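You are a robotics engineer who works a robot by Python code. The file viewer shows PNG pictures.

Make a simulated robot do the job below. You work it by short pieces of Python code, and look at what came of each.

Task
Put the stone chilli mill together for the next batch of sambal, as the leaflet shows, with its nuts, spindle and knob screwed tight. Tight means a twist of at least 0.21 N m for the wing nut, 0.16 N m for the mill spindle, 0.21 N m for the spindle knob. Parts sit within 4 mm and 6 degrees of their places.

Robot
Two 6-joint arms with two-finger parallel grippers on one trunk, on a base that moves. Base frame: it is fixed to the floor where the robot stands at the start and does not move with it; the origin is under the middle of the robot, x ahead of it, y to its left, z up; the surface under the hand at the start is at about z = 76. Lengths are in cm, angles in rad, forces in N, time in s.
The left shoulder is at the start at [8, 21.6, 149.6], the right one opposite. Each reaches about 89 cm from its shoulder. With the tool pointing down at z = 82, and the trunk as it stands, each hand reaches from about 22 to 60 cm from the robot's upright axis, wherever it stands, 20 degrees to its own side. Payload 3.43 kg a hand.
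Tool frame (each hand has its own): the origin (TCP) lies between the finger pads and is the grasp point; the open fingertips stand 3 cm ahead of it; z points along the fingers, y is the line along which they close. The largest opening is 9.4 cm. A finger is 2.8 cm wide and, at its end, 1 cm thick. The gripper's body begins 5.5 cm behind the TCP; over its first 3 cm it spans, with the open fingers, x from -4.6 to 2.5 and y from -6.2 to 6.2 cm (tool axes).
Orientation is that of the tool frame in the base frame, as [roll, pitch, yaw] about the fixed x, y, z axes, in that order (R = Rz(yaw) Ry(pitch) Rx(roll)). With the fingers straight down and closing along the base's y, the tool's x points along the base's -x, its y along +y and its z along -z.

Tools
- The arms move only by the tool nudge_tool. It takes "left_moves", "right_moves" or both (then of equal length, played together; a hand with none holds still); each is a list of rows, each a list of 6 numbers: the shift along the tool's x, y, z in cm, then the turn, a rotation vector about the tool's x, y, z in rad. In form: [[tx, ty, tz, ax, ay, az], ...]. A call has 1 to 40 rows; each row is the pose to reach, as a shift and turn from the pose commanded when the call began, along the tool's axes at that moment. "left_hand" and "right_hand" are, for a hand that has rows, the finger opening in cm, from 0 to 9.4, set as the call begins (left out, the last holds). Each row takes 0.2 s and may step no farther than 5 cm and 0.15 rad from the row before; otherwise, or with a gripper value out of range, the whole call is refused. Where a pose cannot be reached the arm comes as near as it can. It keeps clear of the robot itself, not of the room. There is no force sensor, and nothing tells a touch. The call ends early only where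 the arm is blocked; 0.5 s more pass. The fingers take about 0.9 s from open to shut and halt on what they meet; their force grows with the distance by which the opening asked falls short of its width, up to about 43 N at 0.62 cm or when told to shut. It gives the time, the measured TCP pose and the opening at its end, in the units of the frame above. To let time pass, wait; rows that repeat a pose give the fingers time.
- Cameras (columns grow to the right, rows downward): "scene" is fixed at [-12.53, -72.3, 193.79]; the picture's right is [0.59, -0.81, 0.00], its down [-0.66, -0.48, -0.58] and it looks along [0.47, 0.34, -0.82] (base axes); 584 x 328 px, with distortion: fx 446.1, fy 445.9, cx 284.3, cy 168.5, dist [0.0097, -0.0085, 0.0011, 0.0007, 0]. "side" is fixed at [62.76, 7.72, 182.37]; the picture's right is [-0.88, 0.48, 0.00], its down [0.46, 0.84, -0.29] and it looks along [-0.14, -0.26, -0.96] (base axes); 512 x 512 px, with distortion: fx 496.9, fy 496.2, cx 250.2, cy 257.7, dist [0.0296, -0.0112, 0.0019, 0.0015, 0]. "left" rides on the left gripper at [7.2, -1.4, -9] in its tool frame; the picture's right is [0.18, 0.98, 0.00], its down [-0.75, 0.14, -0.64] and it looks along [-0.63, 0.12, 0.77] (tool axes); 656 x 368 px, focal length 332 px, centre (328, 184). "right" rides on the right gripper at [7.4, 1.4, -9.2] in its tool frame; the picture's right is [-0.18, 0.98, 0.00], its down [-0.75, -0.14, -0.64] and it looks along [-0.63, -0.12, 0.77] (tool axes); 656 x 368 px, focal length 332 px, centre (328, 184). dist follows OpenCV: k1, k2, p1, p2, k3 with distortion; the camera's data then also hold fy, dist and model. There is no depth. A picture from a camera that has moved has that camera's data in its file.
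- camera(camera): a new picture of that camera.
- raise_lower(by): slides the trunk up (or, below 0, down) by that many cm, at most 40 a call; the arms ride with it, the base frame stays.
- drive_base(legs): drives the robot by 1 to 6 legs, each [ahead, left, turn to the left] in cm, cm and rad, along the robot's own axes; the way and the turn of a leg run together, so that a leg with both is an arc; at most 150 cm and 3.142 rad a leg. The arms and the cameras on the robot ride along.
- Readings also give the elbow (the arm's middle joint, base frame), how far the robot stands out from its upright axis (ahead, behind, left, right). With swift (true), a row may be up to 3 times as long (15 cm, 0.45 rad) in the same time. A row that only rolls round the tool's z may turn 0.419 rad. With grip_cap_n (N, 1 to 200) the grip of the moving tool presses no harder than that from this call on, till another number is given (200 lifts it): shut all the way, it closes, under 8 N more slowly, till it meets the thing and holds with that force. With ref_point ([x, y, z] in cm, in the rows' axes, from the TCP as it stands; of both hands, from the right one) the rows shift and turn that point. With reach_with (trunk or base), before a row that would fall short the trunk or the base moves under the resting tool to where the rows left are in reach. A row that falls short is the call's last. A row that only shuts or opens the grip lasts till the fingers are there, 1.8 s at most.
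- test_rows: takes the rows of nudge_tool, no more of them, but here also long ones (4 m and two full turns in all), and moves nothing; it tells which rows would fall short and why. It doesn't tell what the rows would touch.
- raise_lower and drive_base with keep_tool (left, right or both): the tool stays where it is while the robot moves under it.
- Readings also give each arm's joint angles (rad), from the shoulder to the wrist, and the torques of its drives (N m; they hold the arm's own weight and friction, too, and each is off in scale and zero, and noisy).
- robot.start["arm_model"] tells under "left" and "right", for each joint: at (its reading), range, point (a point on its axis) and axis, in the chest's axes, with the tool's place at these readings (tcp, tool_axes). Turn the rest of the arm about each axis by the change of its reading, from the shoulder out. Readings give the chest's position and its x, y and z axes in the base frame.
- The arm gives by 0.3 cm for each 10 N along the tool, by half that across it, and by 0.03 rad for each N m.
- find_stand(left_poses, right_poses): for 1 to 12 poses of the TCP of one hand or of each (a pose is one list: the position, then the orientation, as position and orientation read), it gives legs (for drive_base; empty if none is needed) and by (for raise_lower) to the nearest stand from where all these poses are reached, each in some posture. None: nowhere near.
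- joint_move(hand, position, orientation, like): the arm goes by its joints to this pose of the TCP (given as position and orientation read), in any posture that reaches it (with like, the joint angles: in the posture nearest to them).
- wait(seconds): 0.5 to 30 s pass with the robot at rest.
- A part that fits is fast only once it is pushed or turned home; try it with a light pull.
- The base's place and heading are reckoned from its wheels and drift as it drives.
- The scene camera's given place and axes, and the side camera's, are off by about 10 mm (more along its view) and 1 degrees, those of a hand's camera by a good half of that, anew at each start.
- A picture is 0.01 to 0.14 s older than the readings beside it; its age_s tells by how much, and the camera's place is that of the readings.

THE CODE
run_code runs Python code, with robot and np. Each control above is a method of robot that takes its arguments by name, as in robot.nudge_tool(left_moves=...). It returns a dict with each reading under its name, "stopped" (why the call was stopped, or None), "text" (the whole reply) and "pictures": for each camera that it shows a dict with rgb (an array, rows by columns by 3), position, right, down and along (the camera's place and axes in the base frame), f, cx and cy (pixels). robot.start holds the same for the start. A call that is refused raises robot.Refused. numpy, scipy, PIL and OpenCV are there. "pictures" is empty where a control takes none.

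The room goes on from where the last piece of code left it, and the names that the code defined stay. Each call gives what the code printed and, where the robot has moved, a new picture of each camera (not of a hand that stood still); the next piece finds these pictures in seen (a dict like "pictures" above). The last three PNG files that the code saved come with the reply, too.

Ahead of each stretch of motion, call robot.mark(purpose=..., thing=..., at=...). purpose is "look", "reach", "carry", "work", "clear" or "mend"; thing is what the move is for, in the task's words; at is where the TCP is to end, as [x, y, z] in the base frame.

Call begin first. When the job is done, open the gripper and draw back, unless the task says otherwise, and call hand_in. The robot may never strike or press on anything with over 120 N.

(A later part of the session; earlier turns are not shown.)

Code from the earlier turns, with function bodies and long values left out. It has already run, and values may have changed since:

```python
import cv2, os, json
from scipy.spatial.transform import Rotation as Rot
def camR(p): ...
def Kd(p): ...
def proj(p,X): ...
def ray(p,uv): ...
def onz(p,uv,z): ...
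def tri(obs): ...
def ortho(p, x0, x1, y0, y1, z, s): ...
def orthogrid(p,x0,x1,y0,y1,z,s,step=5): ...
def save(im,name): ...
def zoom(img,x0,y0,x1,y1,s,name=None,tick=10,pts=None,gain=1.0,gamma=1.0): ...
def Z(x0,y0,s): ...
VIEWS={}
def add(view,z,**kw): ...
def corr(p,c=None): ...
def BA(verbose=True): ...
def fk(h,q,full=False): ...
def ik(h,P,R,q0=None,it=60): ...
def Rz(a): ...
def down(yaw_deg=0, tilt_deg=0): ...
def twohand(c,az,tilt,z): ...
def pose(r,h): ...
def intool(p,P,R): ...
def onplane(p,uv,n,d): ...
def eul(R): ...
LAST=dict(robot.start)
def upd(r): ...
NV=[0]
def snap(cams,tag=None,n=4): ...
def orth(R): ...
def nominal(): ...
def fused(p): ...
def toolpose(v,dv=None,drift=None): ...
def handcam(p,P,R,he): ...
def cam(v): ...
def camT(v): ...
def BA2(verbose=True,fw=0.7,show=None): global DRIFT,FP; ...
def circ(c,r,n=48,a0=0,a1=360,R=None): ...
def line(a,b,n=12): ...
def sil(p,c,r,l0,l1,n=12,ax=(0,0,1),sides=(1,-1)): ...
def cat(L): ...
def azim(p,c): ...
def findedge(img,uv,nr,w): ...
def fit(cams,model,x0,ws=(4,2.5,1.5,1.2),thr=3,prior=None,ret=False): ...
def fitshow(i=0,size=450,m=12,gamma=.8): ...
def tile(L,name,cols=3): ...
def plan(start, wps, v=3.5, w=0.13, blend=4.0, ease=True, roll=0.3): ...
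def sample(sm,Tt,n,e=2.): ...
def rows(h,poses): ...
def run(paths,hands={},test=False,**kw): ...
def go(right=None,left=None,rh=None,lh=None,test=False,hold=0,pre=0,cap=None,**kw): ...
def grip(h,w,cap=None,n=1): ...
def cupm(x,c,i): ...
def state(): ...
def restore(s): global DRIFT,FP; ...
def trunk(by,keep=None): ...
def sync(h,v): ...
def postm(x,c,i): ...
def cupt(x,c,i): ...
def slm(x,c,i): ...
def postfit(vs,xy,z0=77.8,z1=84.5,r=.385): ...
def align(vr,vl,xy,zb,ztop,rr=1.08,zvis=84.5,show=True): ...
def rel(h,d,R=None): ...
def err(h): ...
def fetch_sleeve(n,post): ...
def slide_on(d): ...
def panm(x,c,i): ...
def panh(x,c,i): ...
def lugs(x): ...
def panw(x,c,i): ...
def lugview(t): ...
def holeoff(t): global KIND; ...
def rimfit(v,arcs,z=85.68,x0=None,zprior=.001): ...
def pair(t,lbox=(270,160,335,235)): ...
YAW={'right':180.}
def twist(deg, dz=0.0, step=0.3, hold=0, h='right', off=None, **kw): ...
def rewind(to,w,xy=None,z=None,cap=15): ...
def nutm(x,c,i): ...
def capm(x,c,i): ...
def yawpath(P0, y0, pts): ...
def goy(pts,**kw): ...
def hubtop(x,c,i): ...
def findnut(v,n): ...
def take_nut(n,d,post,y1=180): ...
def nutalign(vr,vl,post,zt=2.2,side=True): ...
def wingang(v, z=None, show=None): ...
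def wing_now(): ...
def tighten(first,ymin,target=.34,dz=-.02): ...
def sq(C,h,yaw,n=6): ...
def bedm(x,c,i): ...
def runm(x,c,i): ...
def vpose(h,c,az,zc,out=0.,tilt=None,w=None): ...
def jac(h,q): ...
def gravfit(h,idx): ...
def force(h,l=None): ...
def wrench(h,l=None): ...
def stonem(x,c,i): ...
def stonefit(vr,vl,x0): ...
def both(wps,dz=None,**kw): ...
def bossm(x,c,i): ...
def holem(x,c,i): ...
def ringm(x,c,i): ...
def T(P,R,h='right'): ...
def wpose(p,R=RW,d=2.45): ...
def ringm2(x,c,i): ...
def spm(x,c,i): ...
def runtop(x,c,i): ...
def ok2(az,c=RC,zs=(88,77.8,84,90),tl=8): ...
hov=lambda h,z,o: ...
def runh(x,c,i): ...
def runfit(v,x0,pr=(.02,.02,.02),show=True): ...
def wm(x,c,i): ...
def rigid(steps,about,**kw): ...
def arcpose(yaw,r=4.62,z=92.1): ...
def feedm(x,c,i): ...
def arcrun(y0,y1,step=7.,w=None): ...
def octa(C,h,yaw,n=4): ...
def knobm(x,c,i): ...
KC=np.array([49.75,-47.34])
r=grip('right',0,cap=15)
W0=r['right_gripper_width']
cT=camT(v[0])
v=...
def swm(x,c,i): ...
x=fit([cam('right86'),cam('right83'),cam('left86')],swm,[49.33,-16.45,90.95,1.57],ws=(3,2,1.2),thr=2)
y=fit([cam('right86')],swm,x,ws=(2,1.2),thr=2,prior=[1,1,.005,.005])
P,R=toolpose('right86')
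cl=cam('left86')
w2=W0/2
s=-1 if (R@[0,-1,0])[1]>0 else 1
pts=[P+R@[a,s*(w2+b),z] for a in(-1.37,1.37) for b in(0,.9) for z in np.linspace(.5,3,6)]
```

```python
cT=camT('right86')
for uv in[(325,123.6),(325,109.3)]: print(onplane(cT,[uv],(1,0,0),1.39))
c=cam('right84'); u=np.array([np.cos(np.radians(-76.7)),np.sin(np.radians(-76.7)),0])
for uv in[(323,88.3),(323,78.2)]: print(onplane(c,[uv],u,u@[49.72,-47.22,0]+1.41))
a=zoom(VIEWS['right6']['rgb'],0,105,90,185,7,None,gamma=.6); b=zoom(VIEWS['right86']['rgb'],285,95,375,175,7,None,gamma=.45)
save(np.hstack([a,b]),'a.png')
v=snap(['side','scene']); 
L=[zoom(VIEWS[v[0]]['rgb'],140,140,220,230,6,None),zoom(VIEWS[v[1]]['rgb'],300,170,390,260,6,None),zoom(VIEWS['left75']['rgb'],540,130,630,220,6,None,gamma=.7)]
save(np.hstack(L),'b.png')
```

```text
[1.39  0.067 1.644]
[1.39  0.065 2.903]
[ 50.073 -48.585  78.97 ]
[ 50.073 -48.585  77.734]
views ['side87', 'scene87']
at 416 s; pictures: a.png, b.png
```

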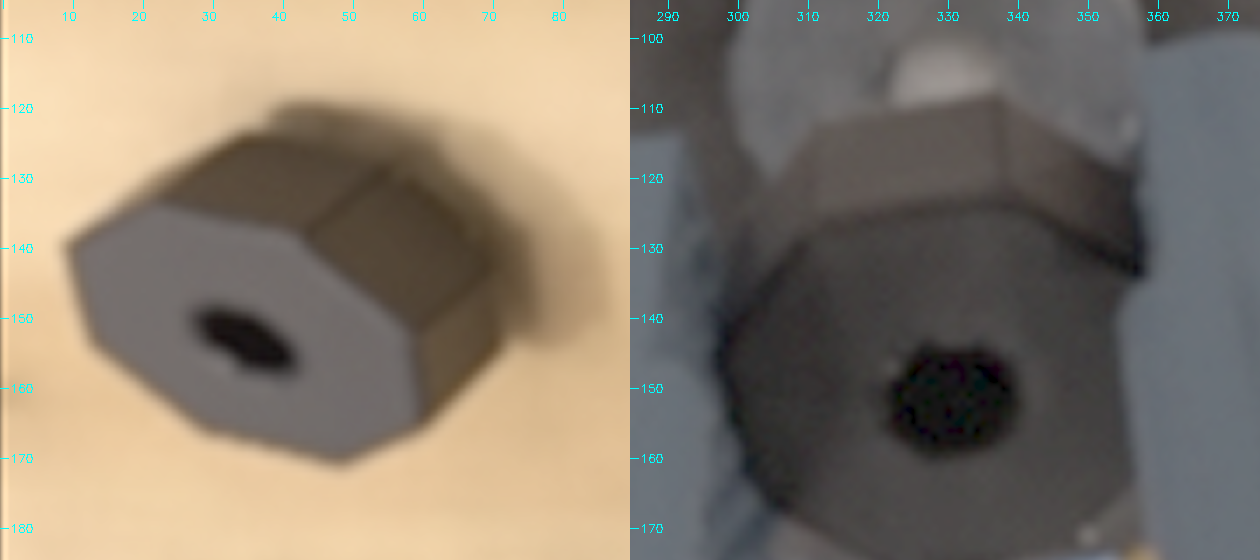

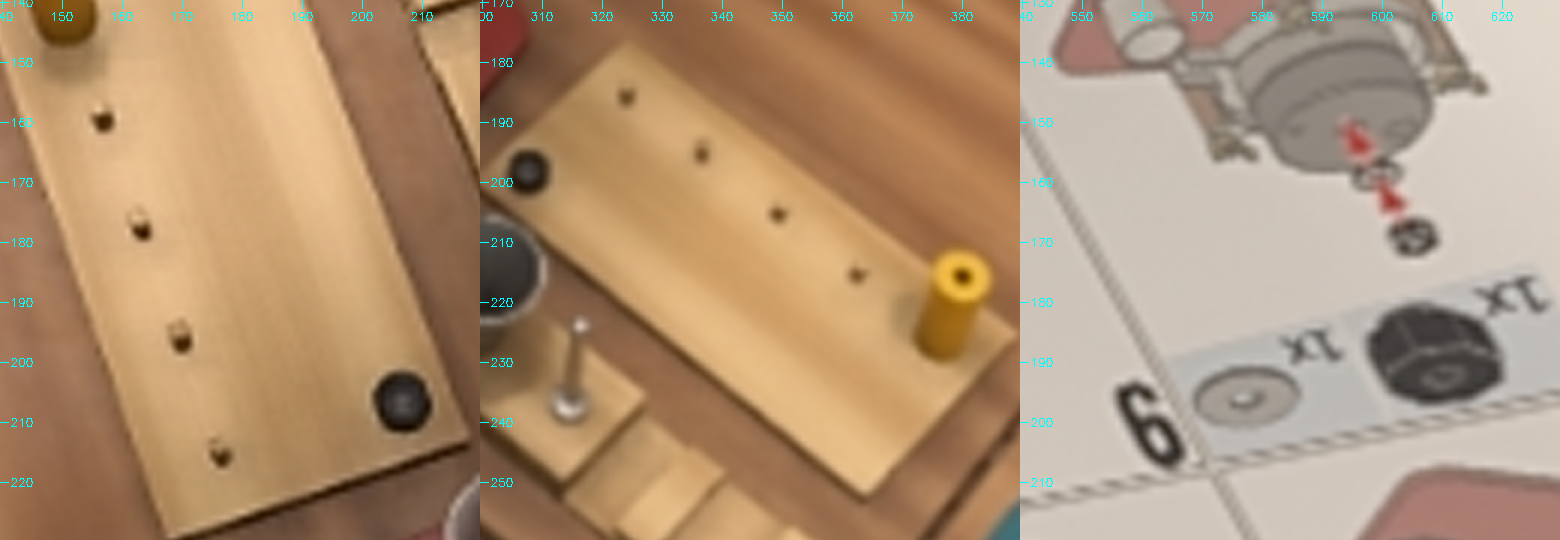

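```python
robot.mark(purpose='work',thing='spindle knob',at=[49.33,-16.42,94.4])
go(right=[rel('right',[.07,-.02,-.6])+(.4,),rel('right',[.07,-.02,-1.85])+(.3,)],blend=.1); print(force('right'))
v=snap(['right','left']); pair(v[0][5:],(255,160,335,240))
```

```text
right t=418.1 at [ 49.34 -16.4   94.93] err [-0.11  0.09 -0.02] rot(mrad) [-2.4  2.4  0.7] w 2.81 tq [0.24, 7.87, 0.37, 4.74, -0.13, 0.29, 0.08] chest 147.29
[ 0.709  0.227 -4.623]
views ['right88', 'left88']
at 418 s; pictures: scene, right, side, a.png
```

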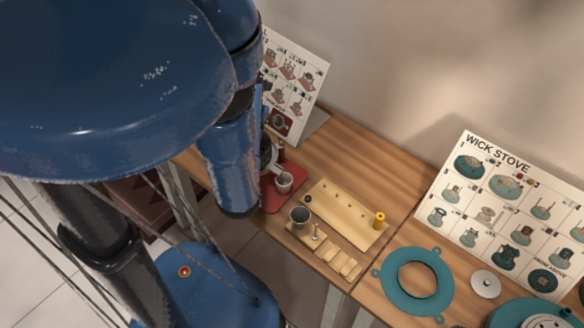

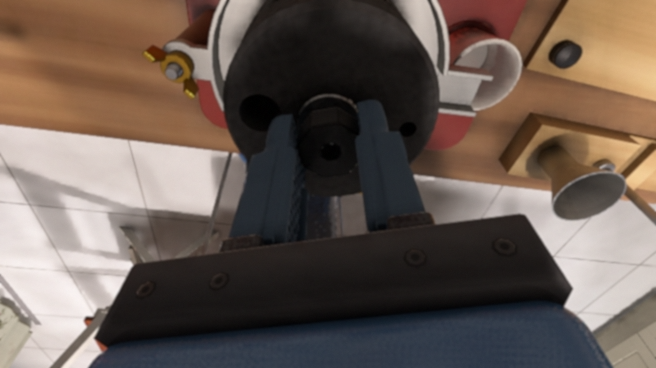

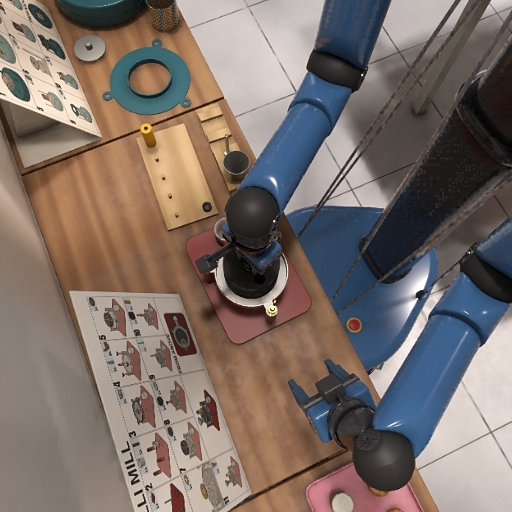

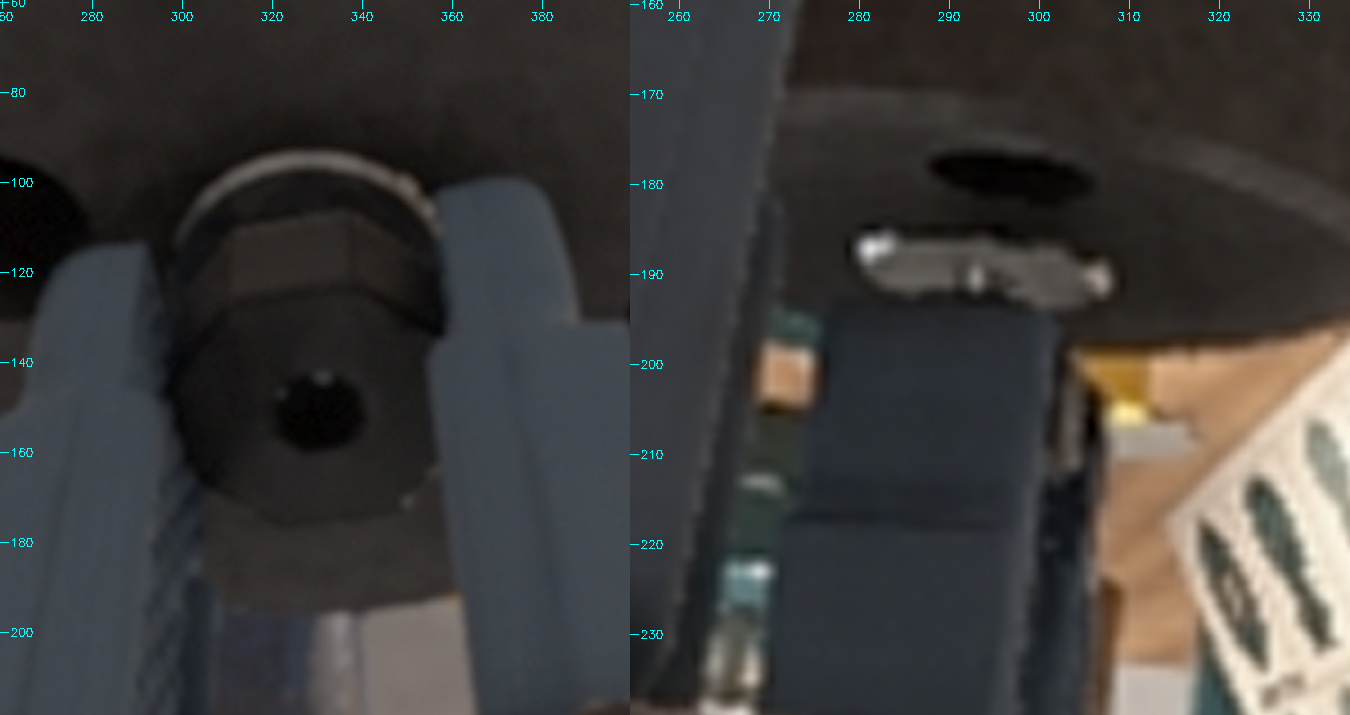

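```python
go(right=[rel('right',[-.02,0,-.17])+(.2,)]); print(force('right'))
r=twist(-315,-.11,step=.36); print(force('right'))
v=snap(['right','left']); pair(v[0][5:],(255,160,335,240))
```

```text
right t=418.7 at [ 49.34 -16.4   94.93] err [-0.09  0.09  0.15] rot(mrad) [-2.4  2.4  0.7] w 2.8 tq [0.27, 6.37, 0.07, 3.91, -0.1, 0.61, 0.03] chest 147.34
[ 1.585  1.003 -8.732]
right t=422.5 at [ 49.41 -16.42  94.89] err [-0.02  0.07  0.22] rot(mrad) [-2.3  2.   2.3] w 2.8 tq [1.3, 5.54, 0.22, 4.35, -0.43, 0.49, 0.05] chest 147.33
   yaw -119 j7 2.686
[ 1.969 -0.727 -7.759]
views ['right89', 'left89']
at 422 s; pictures: scene, right, side, a.png
```

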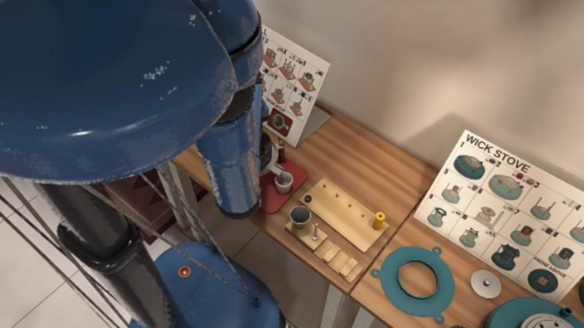

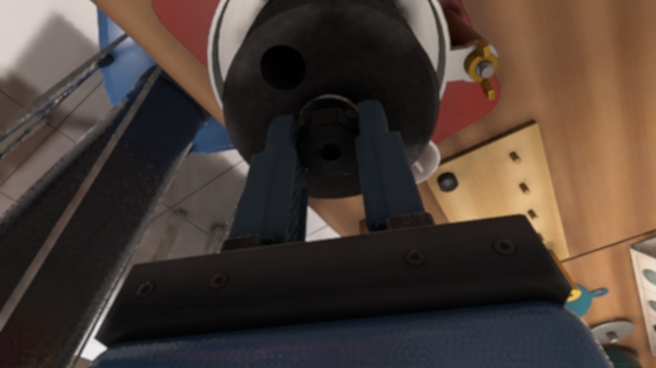

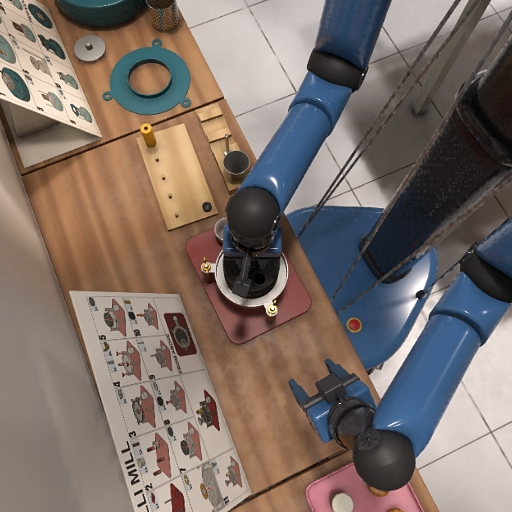

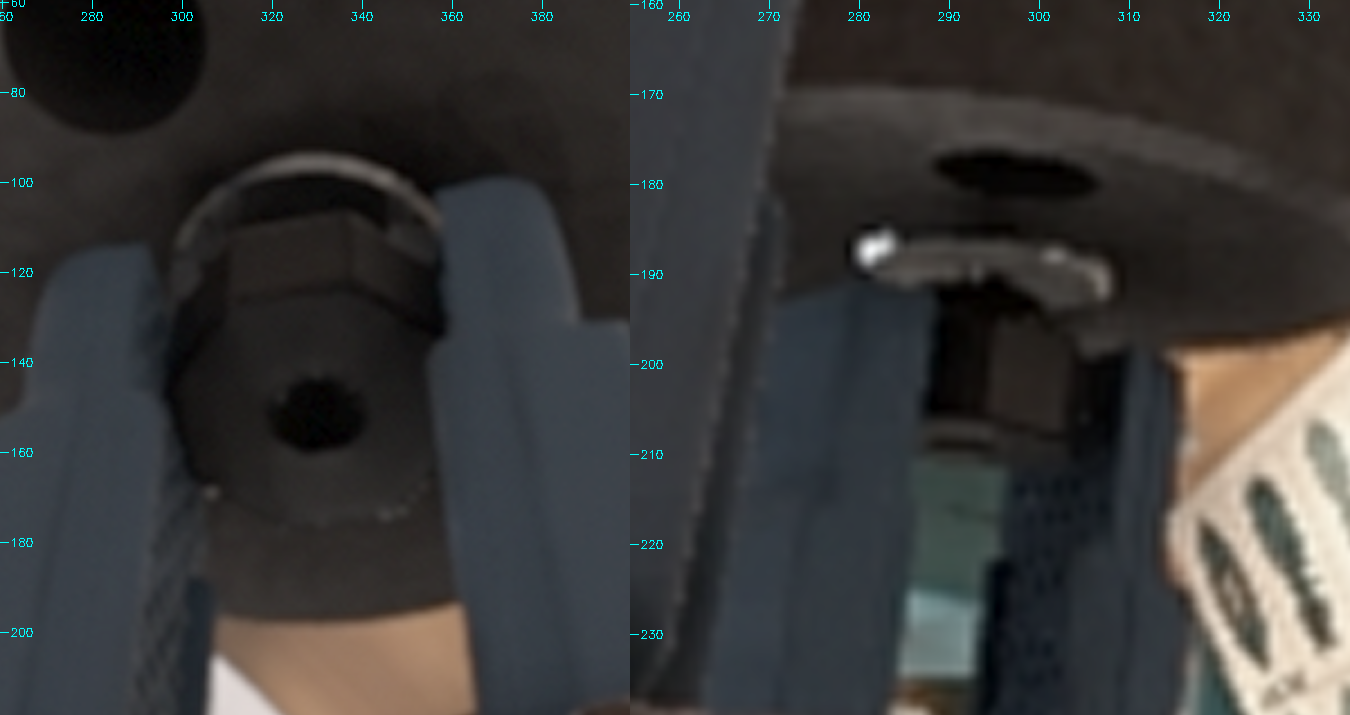

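```python
for z in(94.87,94.77):
    rewind(196,4.0,z=z,cap=15)
    r=twist(-315,-.15,step=.36); print(force('right'))
    v=snap(['right','left'])
    if r['right_joint torques'][6]>.15 or r['right_gripper_width']>2.95: break
save(np.hstack([zoom(VIEWS[k]['rgb'],270,178,316,220,11,None,gamma=.6,tick=5) for k in('left89','left90','left%d'%NV[0])]),'a.png')
```

```text
right t=423.2 at [ 49.5  -16.5   94.51] err [ 0.07 -0.01 -0.16] rot(mrad) [-4.1  2.9  2.3] w 4.01 tq [-0.08, 8.01, -0.14, 6.69, -0.08, 0.13, 0.02] chest 147.32
right t=426.6 at [ 49.33 -16.4   94.8 ] err [-0.1   0.09 -0.07] rot(mrad) [-7.   4.2  3.8] w 4.01 tq [0.11, 9.66, 0.33, 6.06, -0.03, 0.09, 0.05] chest 147.24
right t=428.1 at [ 49.37 -16.39  94.84] err [-0.06  0.1  -0.03] rot(mrad) [-6.6  6.4  4.8] w 2.81 tq [0.52, 9.19, 0.06, 6.3, -0.08, 0.18, -0.01] chest 147.24
right t=432.1 at [ 49.3  -16.38  94.7 ] err [-0.13  0.11 -0.02] rot(mrad) [-2.1  6.4  0.3] w 2.81 tq [0.11, 7.08, -0.06, 5.76, -0.31, -0.31, -0.03] chest 147.28
   yaw -119 j7 2.69
[-1.018 -2.015 -0.522]
views ['right90', 'left90']
right t=432.9 at [ 49.28 -16.49  94.51] err [-0.15  0.   -0.21] rot(mrad) [-2.1  6.4 -1.7] w 4.03 tq [-0.08, 9.16, 0.13, 6.11, -0.11, 0.15, 0.08] chest 147.4
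right t=436.3 at [ 49.33 -16.44  94.56] err [-0.1   0.05 -0.21] rot(mrad) [-5.2  1.6  3.8] w 4.03 tq [0.5, 8.89, 0.21, 6.17, -0.05, 0.21, 0.07] chest 147.36
right t=437.8 at [ 49.32 -16.45  94.75] err [-0.11  0.04 -0.02] rot(mrad) [-3.3  2.2  5.8] w 2.79 tq [0.81, 8.74, 0.05, 5.73, 0.05, 0.14, -0.03] chest 147.37
right t=441.6 at [ 49.38 -16.37  94.59] err [-0.05  0.12 -0.03] rot(mrad) [ 0.2  8.6 -2.7] w 2.79 tq [1.08, 8.95, 0.22, 6.39, -0.45, 0.51, 0.03] chest 147.36
   yaw -119 j7 2.69
[ 2.239 -0.604 -0.716]
views ['right91', 'left91']
at 442 s; pictures: scene, side, a.png
```

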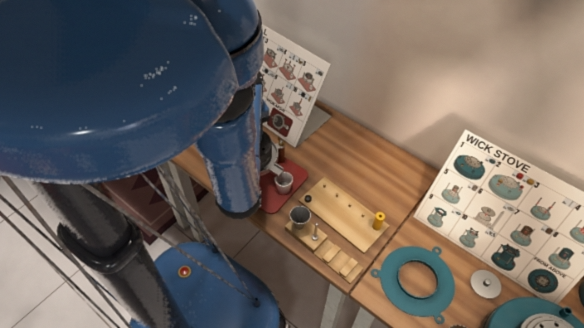

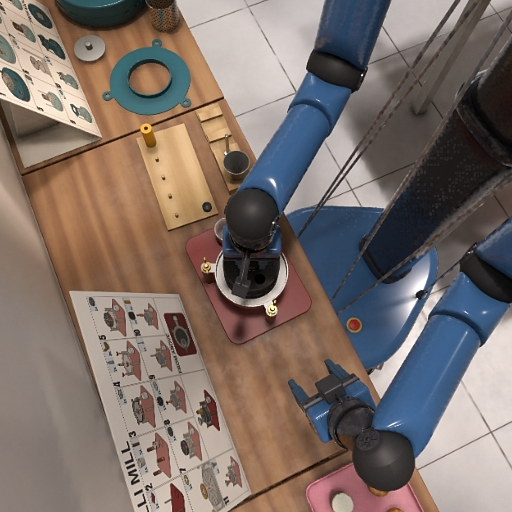

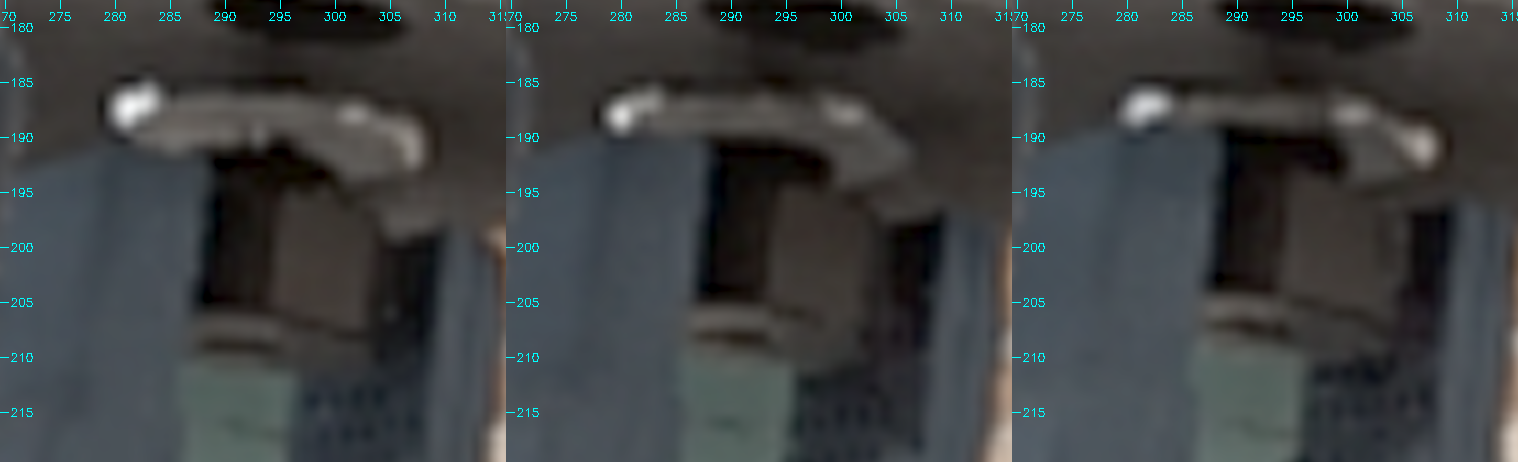

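```python
rewind(196,4.0,z=94.68,cap=25); W0=LAST['right_gripper_width']
print(tighten(150,-125,target=.33))
v=snap(['right','left']); pair(v[0][5:],(255,160,335,240))
```

```text
right t=442.1 at [ 49.39 -16.52  94.46] err [-0.04 -0.03 -0.16] rot(mrad) [-4.1  2.9 -2.7] w 3.99 tq [-0.3, 8.58, 0.05, 6.45, -0.17, 0.25, -0.01] chest 147.36
right t=445.5 at [ 49.34 -16.48  94.47] err [-0.09  0.01 -0.21] rot(mrad) [-7.  -3.1  3.7] w 3.99 tq [0.27, 8.2, 0.3, 6.35, -0.04, 0.22, 0.0] chest 147.36
right t=446.6 at [ 49.3  -16.49  94.61] err [-0.13  0.   -0.07] rot(mrad) [-6.3 -1.8  3.7] w 2.8 tq [0.29, 9.34, -0.26, 5.88, -0.13, -0.04, -0.01] chest 147.37
right t=449.0 at [ 49.35 -16.52  94.65] err [-0.08 -0.03  0.02] rot(mrad) [-1.1  6.1  8.7] w 2.77 tq [0.28, 9.26, 0.31, 6.68, -0.21, 1.05, 0.25] chest 147.36
   yaw 46 j7 -0.201
right t=450.0 at [ 49.34 -16.49  94.65] err [-0.09   0.     0.028] rot(mrad) [-2.7  8.6 10.1] w 2.77 tq [0.87, 9.78, 0.39, 6.52, -0.09, 0.92, 0.37] chest 147.36
   yaw 21 j7 0.236
True
views ['right92', 'left92']
at 450 s; pictures: scene, right, side, a.png
```

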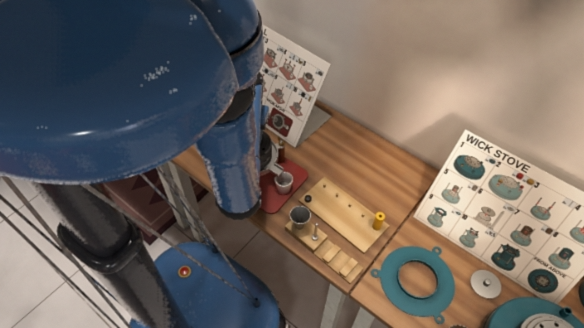

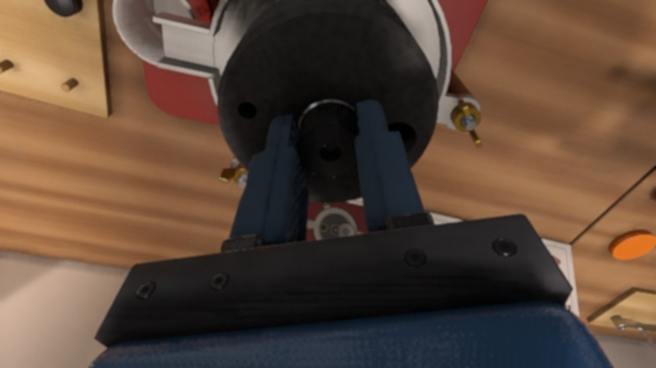

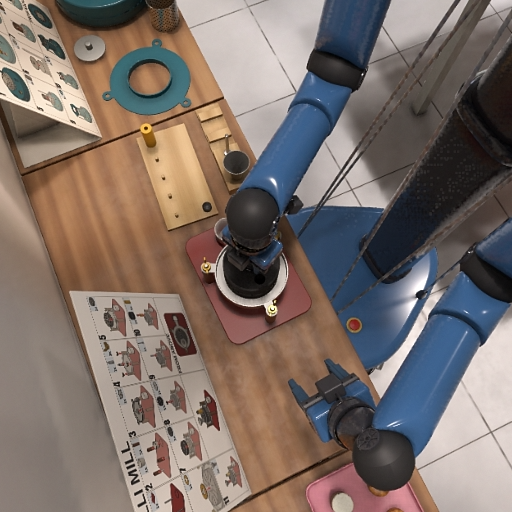

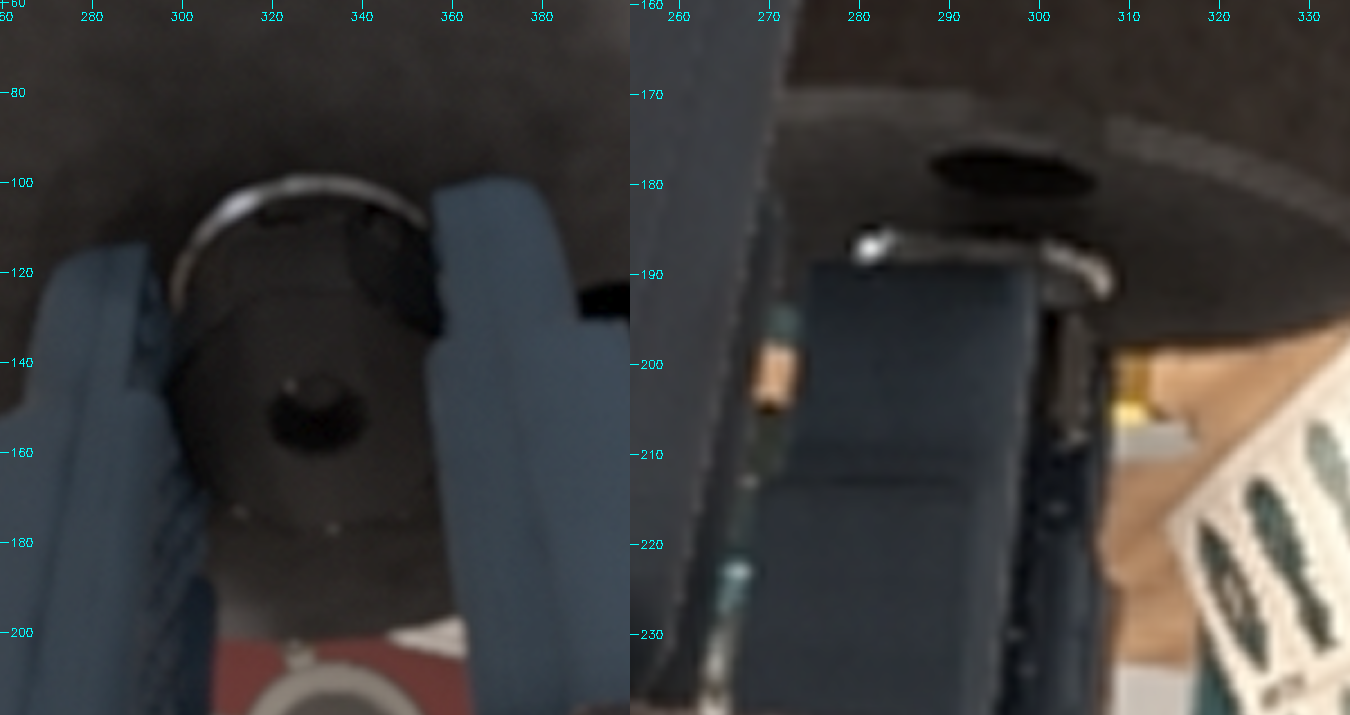

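```python
print([robot.camera(camera='left').get('right_joint torques',[None]*7)[6] for _ in range(6)])
def pinm(x,c,i):
    a=azim(c,x[:3]); C=np.array([x[0],x[1],0])
    return cat([sil(c,C,x[3],x[4]+.8,x[2]-.4,10),circ([x[0],x[1],x[2]-.1],x[3],6,a+110,a+250),circ([x[0],x[1],x[4]],x[5],5,a+60,a+130),circ([x[0],x[1],x[4]],x[5],5,a-130,a-60),circ([x[0],x[1],x[6]],x[5],6,a-50,a+50)])
ks=('right61','right62','right63','right84','side84' if 'side84' in VIEWS else 'side87')
x=fit([cam(k) for k in ks],pinm,[40,-45.3,86.8,.35,79.7,.78,79.3],ws=(3,2,1.2),thr=3,prior=[1,1,1,.1,1,.2,1]); print(x,fit.info); PIN=x
tile([fitshow(i,480,m=10) for i in range(5)]+[cv2.resize(zoom(VIEWS['right79']['rgb'],555,55,635,135,6,None),(480,480))],'a.png',3)
```

```text
[None, None, None, None, None, None]
[ 39.888 -45.403  86.79    0.397  79.541   0.725  79.125] n=136/210 med=0.27
at 450 s; pictures: a.png
```

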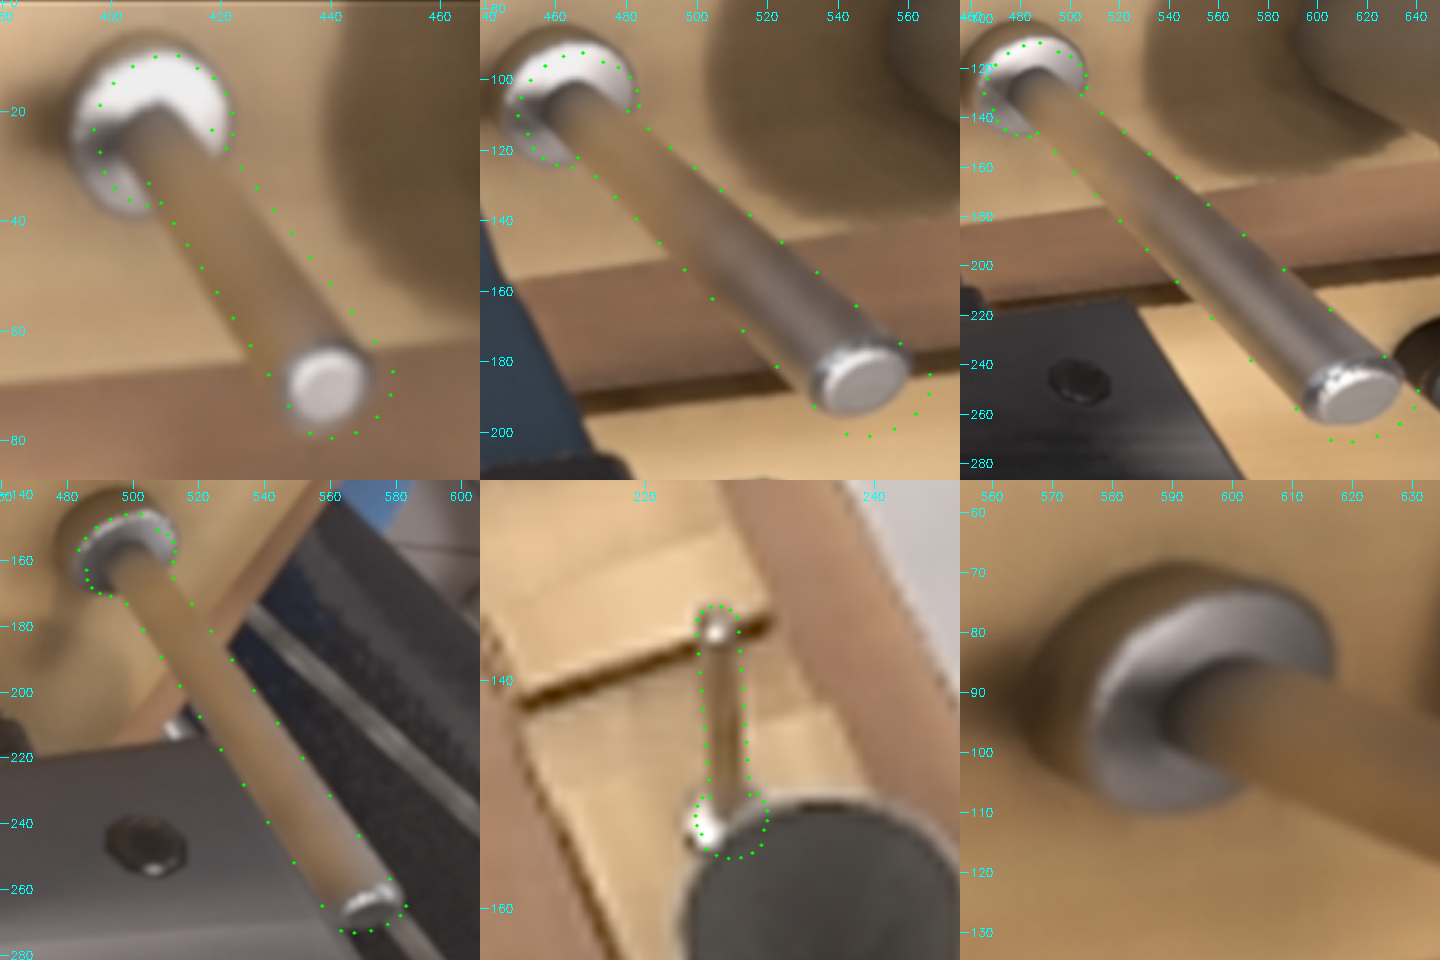

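```python
A=lambda *a:np.array(a,float)
top=tri([(cam('right61'),A(440,70.3)),(cam('right62'),A(546.7,186.2)),(cam('right63'),A(614.8,253.2)),(cam('right84'),A(573.5,265.5)),(cam('side87'),A(226.2,135.6))]); print(top)
col=tri([(cam('right61'),A(407.5,22.5)),(cam('right62'),A(464.3,106.5)),(cam('right63'),A(485.5,127.5)),(cam('right79'),A(597,91.5)),(cam('right84'),A(498,158))]); print(col)
def rim(x,c,i): return circ(x[:3],x[3],32)
hp=fit([cam(k) for k in('side87','scene87','right61','right86','right88')],rim,[40.6,-39.7,84.75,2.9],ws=(3,2,1.2),thr=3); print(hp,fit.info); tile([fitshow(i,400,m=12) for i in range(5)],'a.png',3)
import re
def T2(ps):
    t=robot.test_rows(right_moves=rows('right',ps))['text']
    return re.findall(r'short: (row [\d, ]+)\(row \d+: ([^;]+); (short by [\d.]+)',t) or 'OK'
via=(np.array([48,-35,96.]),down(0))
for yw in(0,-25):
  for t in(0,-8,-13,-18):
    R=down(yw,t); print('pin',yw,t,T2([via]+[(np.array([39.95,-45.35,z])-R@[0,0,1.5],R) for z in(89,82.5,88)]))
for t in(0,-6,-12):
    R=down(0,t); print('hopper',t,T2([via]+[(np.array([40.6,-39.7,z])-R@[0,0,2],R) for z in(89,84.5,90)]))
```

```text
(array([ 39.863, -45.441,  86.578]), [[0.6, -0.7], [1.1, 1.0], [-1.0, 0.2], [-2.0, -1.0], [0.1, -0.3]])
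(array([ 39.844, -45.447,  79.258]), [[0.8, 0.2], [0.3, 1.3], [-1.7, 0.3], [1.4, -1.9], [0.3, -0.7]])
[ 40.624 -39.679  84.725   2.819] n=142/160 med=0.53
pin 0 0 [('row 2, 3, 4 ', "the arm would meet the robot's body", 'short by 0.5')]
pin 0 -8 OK
pin 0 -13 OK
pin 0 -18 OK
pin -25 0 [('row 2, 3, 4 ', "the arm would meet the robot's body", 'short by 0.5')]
pin -25 -8 OK
pin -25 -13 OK
pin -25 -18 OK
hopper 0 OK
hopper -6 OK
hopper -12 OK
at 450 s; pictures: scene, side, a.png
```

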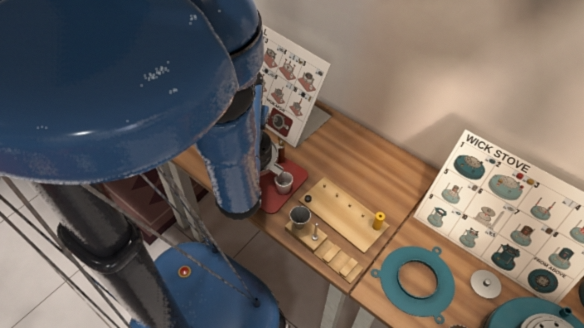

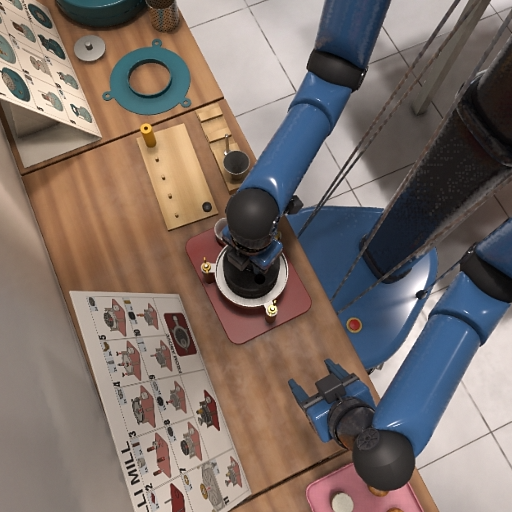

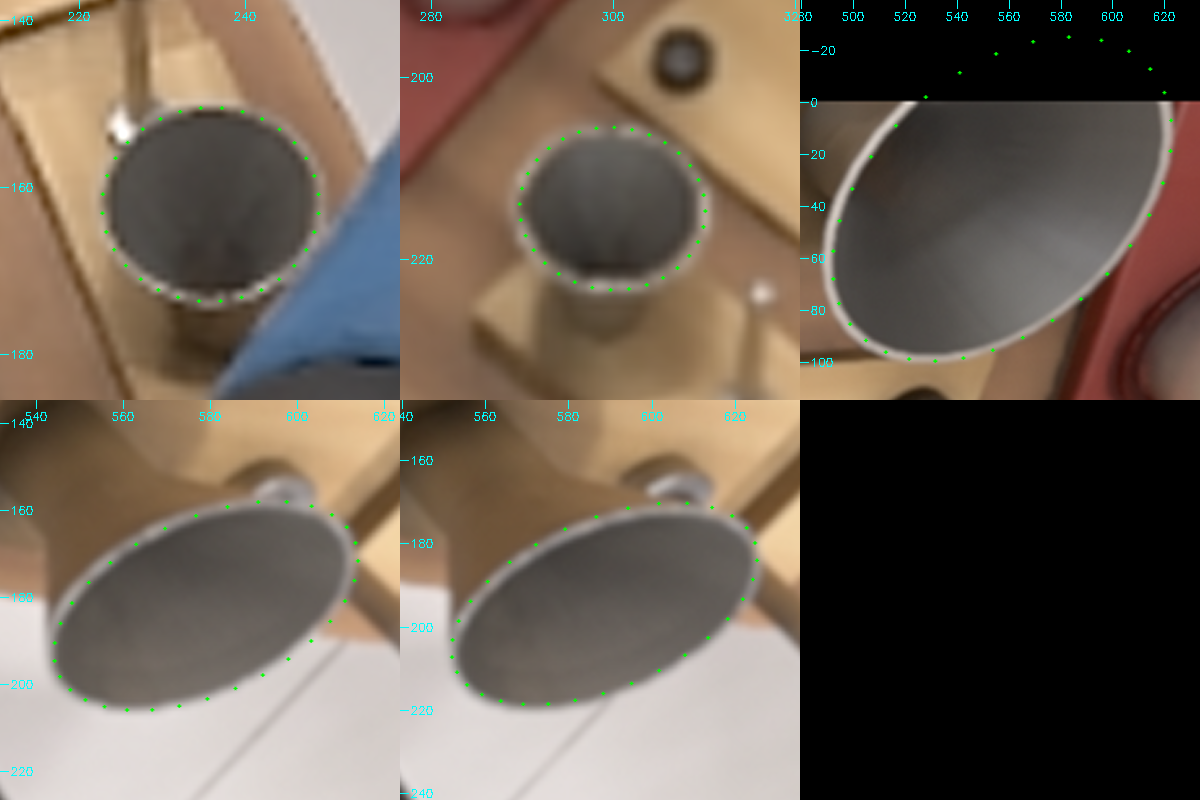

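```python
PP=np.array([39.855,-45.445])
for yw,t in((82,0),(0,-3),(0,-5)):
    R=down(yw,t); print(yw,t,[ (z,T2([(np.array([48,-40,92.]),R),(np.array([*PP,z-3.3]),R)])) for z in(84,87,90,93)])
print(LAST['text'].split('trunk travel')[1][:40])
```

```text
82 0 [(84, 'OK'), (87, 'OK'), (90, [('row 2 ', "the arm would meet the robot's body", 'short by 0.3')]), (93, [('row 2 ', "the arm would meet the robot's body", 'short by 0.6')])]
0 -3 [(84, 'OK'), (87, 'OK'), (90, 'OK'), (93, 'OK')]
0 -5 [(84, 'OK'), (87, 'OK'), (90, 'OK'), (93, 'OK')]
 left (down, up): [-80.7, 3.3]
robot x,
at 450 s; pictures: scene, side
```

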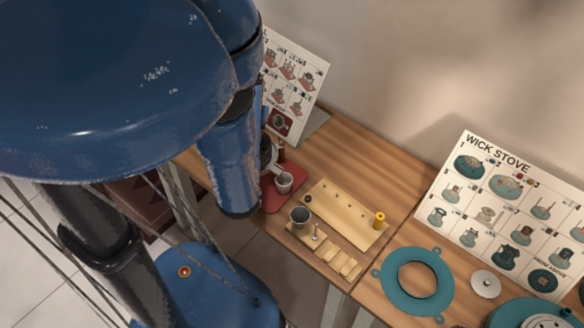

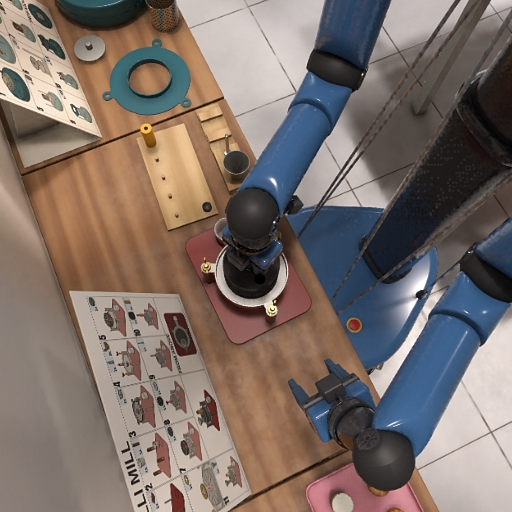

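```python
robot.mark(purpose='clear',thing='spindle knob',at=[49.35,-16.5,97.9])
grip('right',4.0,cap=200)
trunk(3.2)
RL=Rot.from_rotvec([0,.05,0]).as_matrix()
wp=[((48,-26,97.5),down(45)),((42,-43.5,94),RL@down(80)),((PP[0]+.2,PP[1],90.5),RL@down(82)),((PP[0]+.05,PP[1],86.8),down(82),1.6)]
t=go(right=wp+[((*PP,83.2),down(82))],test=True,blend=2.5)
if 'every row' in t['text']:
    robot.mark(purpose='reach',thing='crank pin',at=[39.85,-45.45,83.2])
    go(right=wp,rh=2.6,blend=2.5); YAW['right']=82
    v=snap(['right','left','side','scene'])
    tile([zoom(VIEWS[v[0]]['rgb'],250,40,410,240,3.6,None,gamma=.7),zoom(VIEWS[v[1]]['rgb'],240,100,400,220,6,None,gamma=.6)],'a.png')
    save(zoom(VIEWS[v[2]]['rgb'],200,215,305,320,7,None,gamma=.6),'b.png')
```

```text
right t=450.8 at [ 49.39 -16.32  94.46] err [-0.04   0.17  -0.162] rot(mrad) [-1.8  9.   5.1] w 4.01 tq [0.34, 8.75, 0.11, 6.19, -0.05, -0.06, -0.03] chest 147.28
left t=451.9 at [ 50.53   8.73 100.21] err [0.03 0.23 0.01] rot [-1.   0.5  2.9] w 6.0 chest 150.6
right t=451.9 at [ 49.51 -16.28  97.74] err [ 0.08   0.21  -0.082] rot [-1.8  9.   7.1] w 4.01 chest 150.6
16 rows: every row is in reach
right t=455.4 at [ 39.92 -45.42  86.81] err [0.015 0.025 0.01 ] rot(mrad) [-6.2 -0.7  0.4] w 2.59 tq [-0.44, 1.69, 0.34, 5.88, -0.09, 0.17, 0.02] chest 150.61
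views ['right93', 'left93', 'side93', 'scene93']
at 455 s; pictures: scene, right, left, side, a.png, b.png
```

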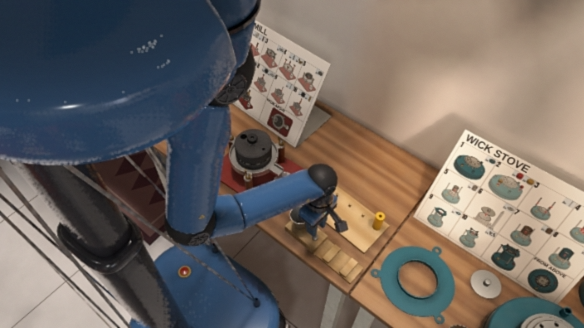

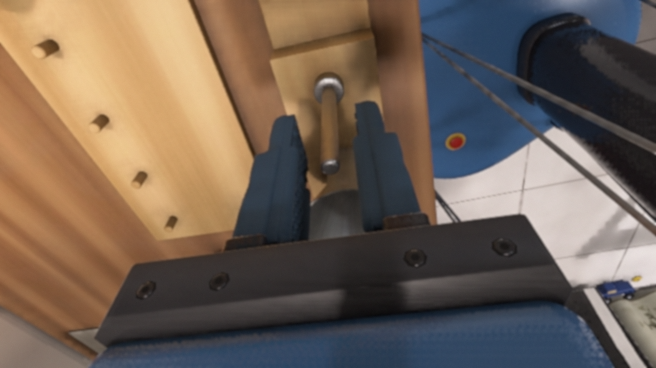

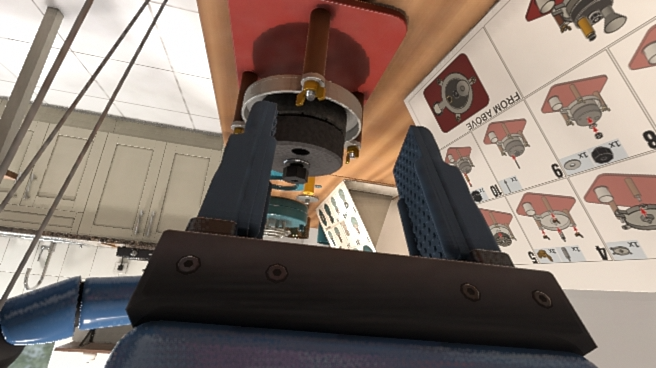

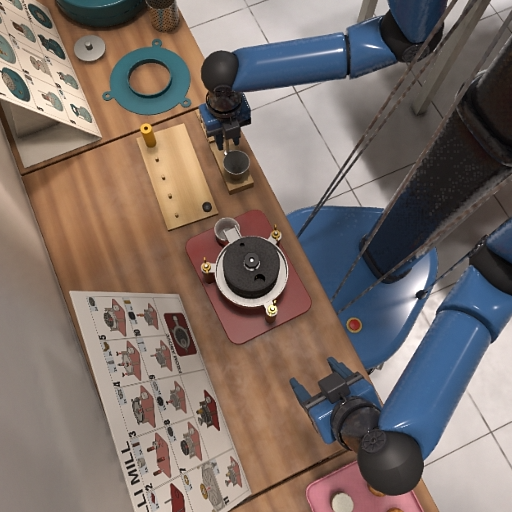

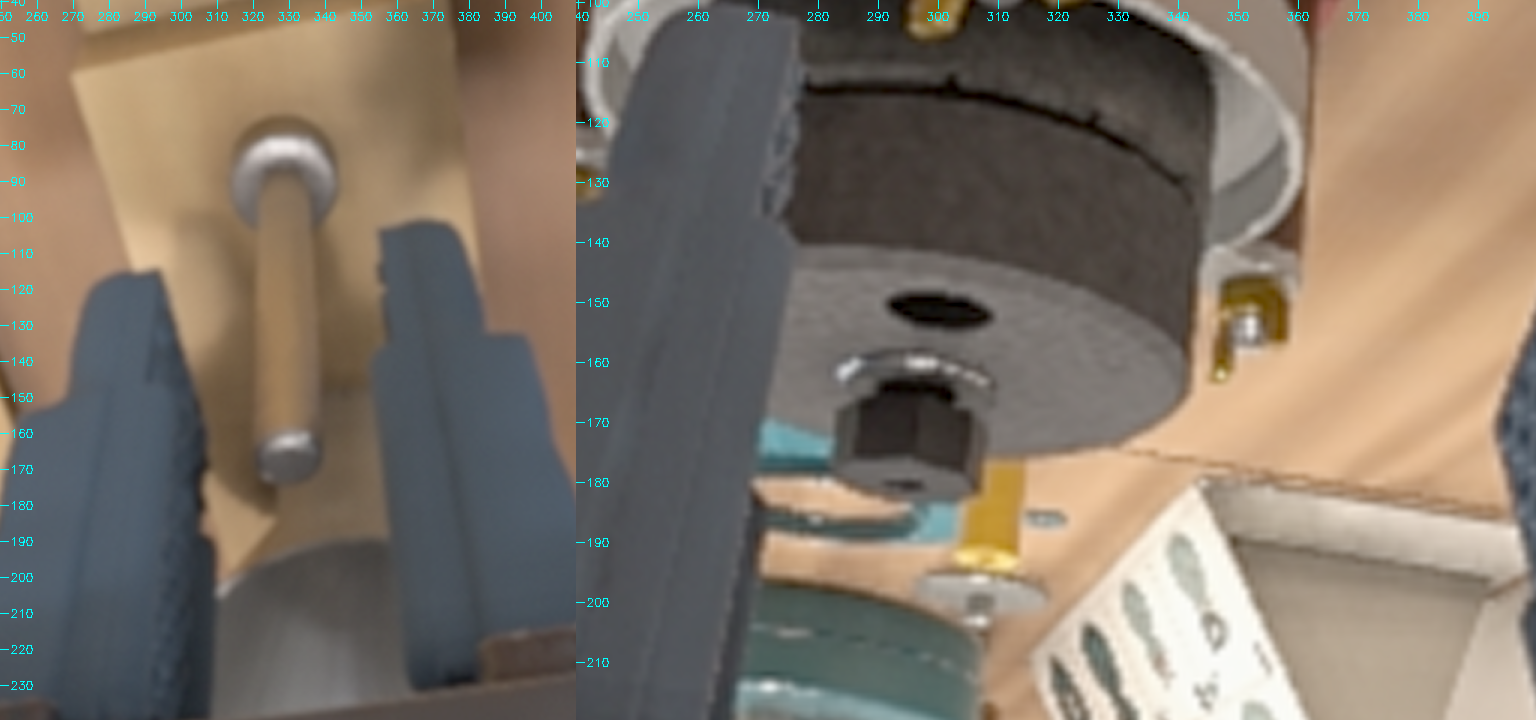

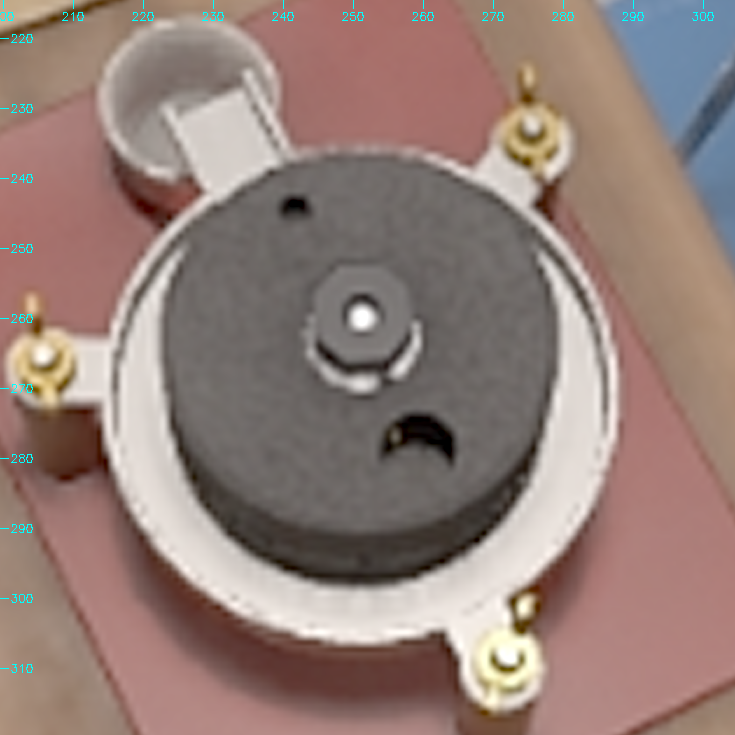

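```python
c=cam('right93'); print(onz(c,[(330,167.8)],86.58),onz(c,[(328.7,90.3)],79.26), toolpose('right93')[0])
def hm(x,c,i): return circ(x[:3],x[3],16)
ks=('right81','right82','right83','right86','right88','right92')
H=fit([cam(k) for k in ks],hm,[49.22,-20.44,90.65,.425],ws=(4,3,2,1.2),thr=1.5); print('crank hole',H,fit.info); tile([fitshow(i,300,m=10,gamma=.5) for i in range(6)],'a.png',3)
for k in ks: print(k,fit([cam(k)],hm,H,ws=(2,1.2),thr=1.5,prior=[1,1,.002,.05]))
ks=('right82','right83','right86','right88','right89','left93','left79')
F=fit([cam(k) for k in ks],hm,[49.38,-12.85,90.65,1.0],ws=(4,3,2,1.2),thr=1.5); print('feed hole',F,fit.info)
```

```text
[ 39.865 -45.353  86.58 ] [ 39.844 -45.443  79.26 ] [ 39.896 -45.286  86.887]
crank hole [ 49.186 -20.556  90.635   0.417] n=62/96 med=0.46
right81 [ 49.264 -20.57   90.635   0.44 ]
right82 [ 49.15  -20.57   90.635   0.441]
right83 [ 49.186 -20.623  90.635   0.439]
right86 [ 49.226 -20.41   90.635   0.426]
right88 [ 49.167 -20.529  90.635   0.434]
right92 [ 49.293 -20.518  90.635   0.438]
feed hole [ 49.448 -12.957  90.68    1.022] n=90/112 med=0.37
at 455 s; pictures: a.png
```

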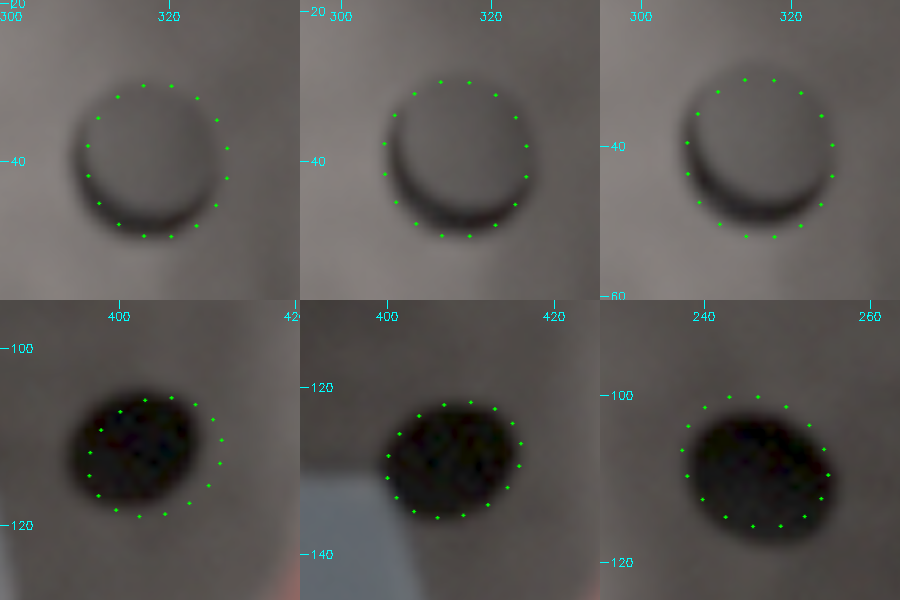

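```python
PC=np.array([39.87,-45.47])
go(right=[((*PC,83.2),down(82),1.5)])
r=grip('right',0,cap=30)
v=snap(['right']); save(zoom(VIEWS[v[0]]['rgb'],250,40,410,240,3.6,None,gamma=.7),'b.png')
CH=np.array([49.21,-20.53])
wp=[((*PC,86.8),down(82),1.2),((45.5,-45,93.5),down(84)),((49.3,-28,100),down(90)),((CH[0]+.08,CH[1]-.03,100),down(90),2.),((CH[0]+.08,CH[1]-.03,99.1),down(90),.6)]
t=go(right=wp,test=True,blend=2)
if 'every row' in t['text'] and .4<r['right_gripper_width']<.9:
    robot.mark(purpose='carry',thing='crank pin',at=[49.2,-20.5,95.0])
    go(right=wp,blend=2); YAW['right']=90
    v=snap(['right','left','scene'])
    tile([zoom(VIEWS[v[0]]['rgb'],280,40,380,160,6,None,gamma=.6),zoom(VIEWS[v[1]]['rgb'],260,160,330,240,9,None,gamma=.6)],'a.png')
```

```text
right t=456.7 at [ 39.73 -45.55  83.23] err [-0.14 -0.08  0.03] rot(mrad) [-5.9  1.4 -0.6] w 2.59 tq [0.25, 2.0, -0.03, 5.95, -0.14, 0.17, 0.03] chest 150.61
right t=458.2 at [ 39.69 -45.54  83.23] err [-0.18 -0.07  0.03] rot(mrad) [-5.9  1.4 -0.6] w 0.7 tq [0.13, 2.34, 0.21, 6.19, -0.08, 0.11, 0.07] chest 150.61
views ['right94']
19 rows: every row is in reach
right t=462.4 at [ 49.07 -20.44  98.93] err [-0.22  0.12 -0.17] rot(mrad) [-2.   1.6  4.8] w 0.7 tq [0.48, 7.1, 0.37, 6.55, -0.06, 0.18, 0.0] chest 150.61
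views ['right95', 'left95', 'scene95']
at 462 s; pictures: scene, right, side, b.png, a.png
```

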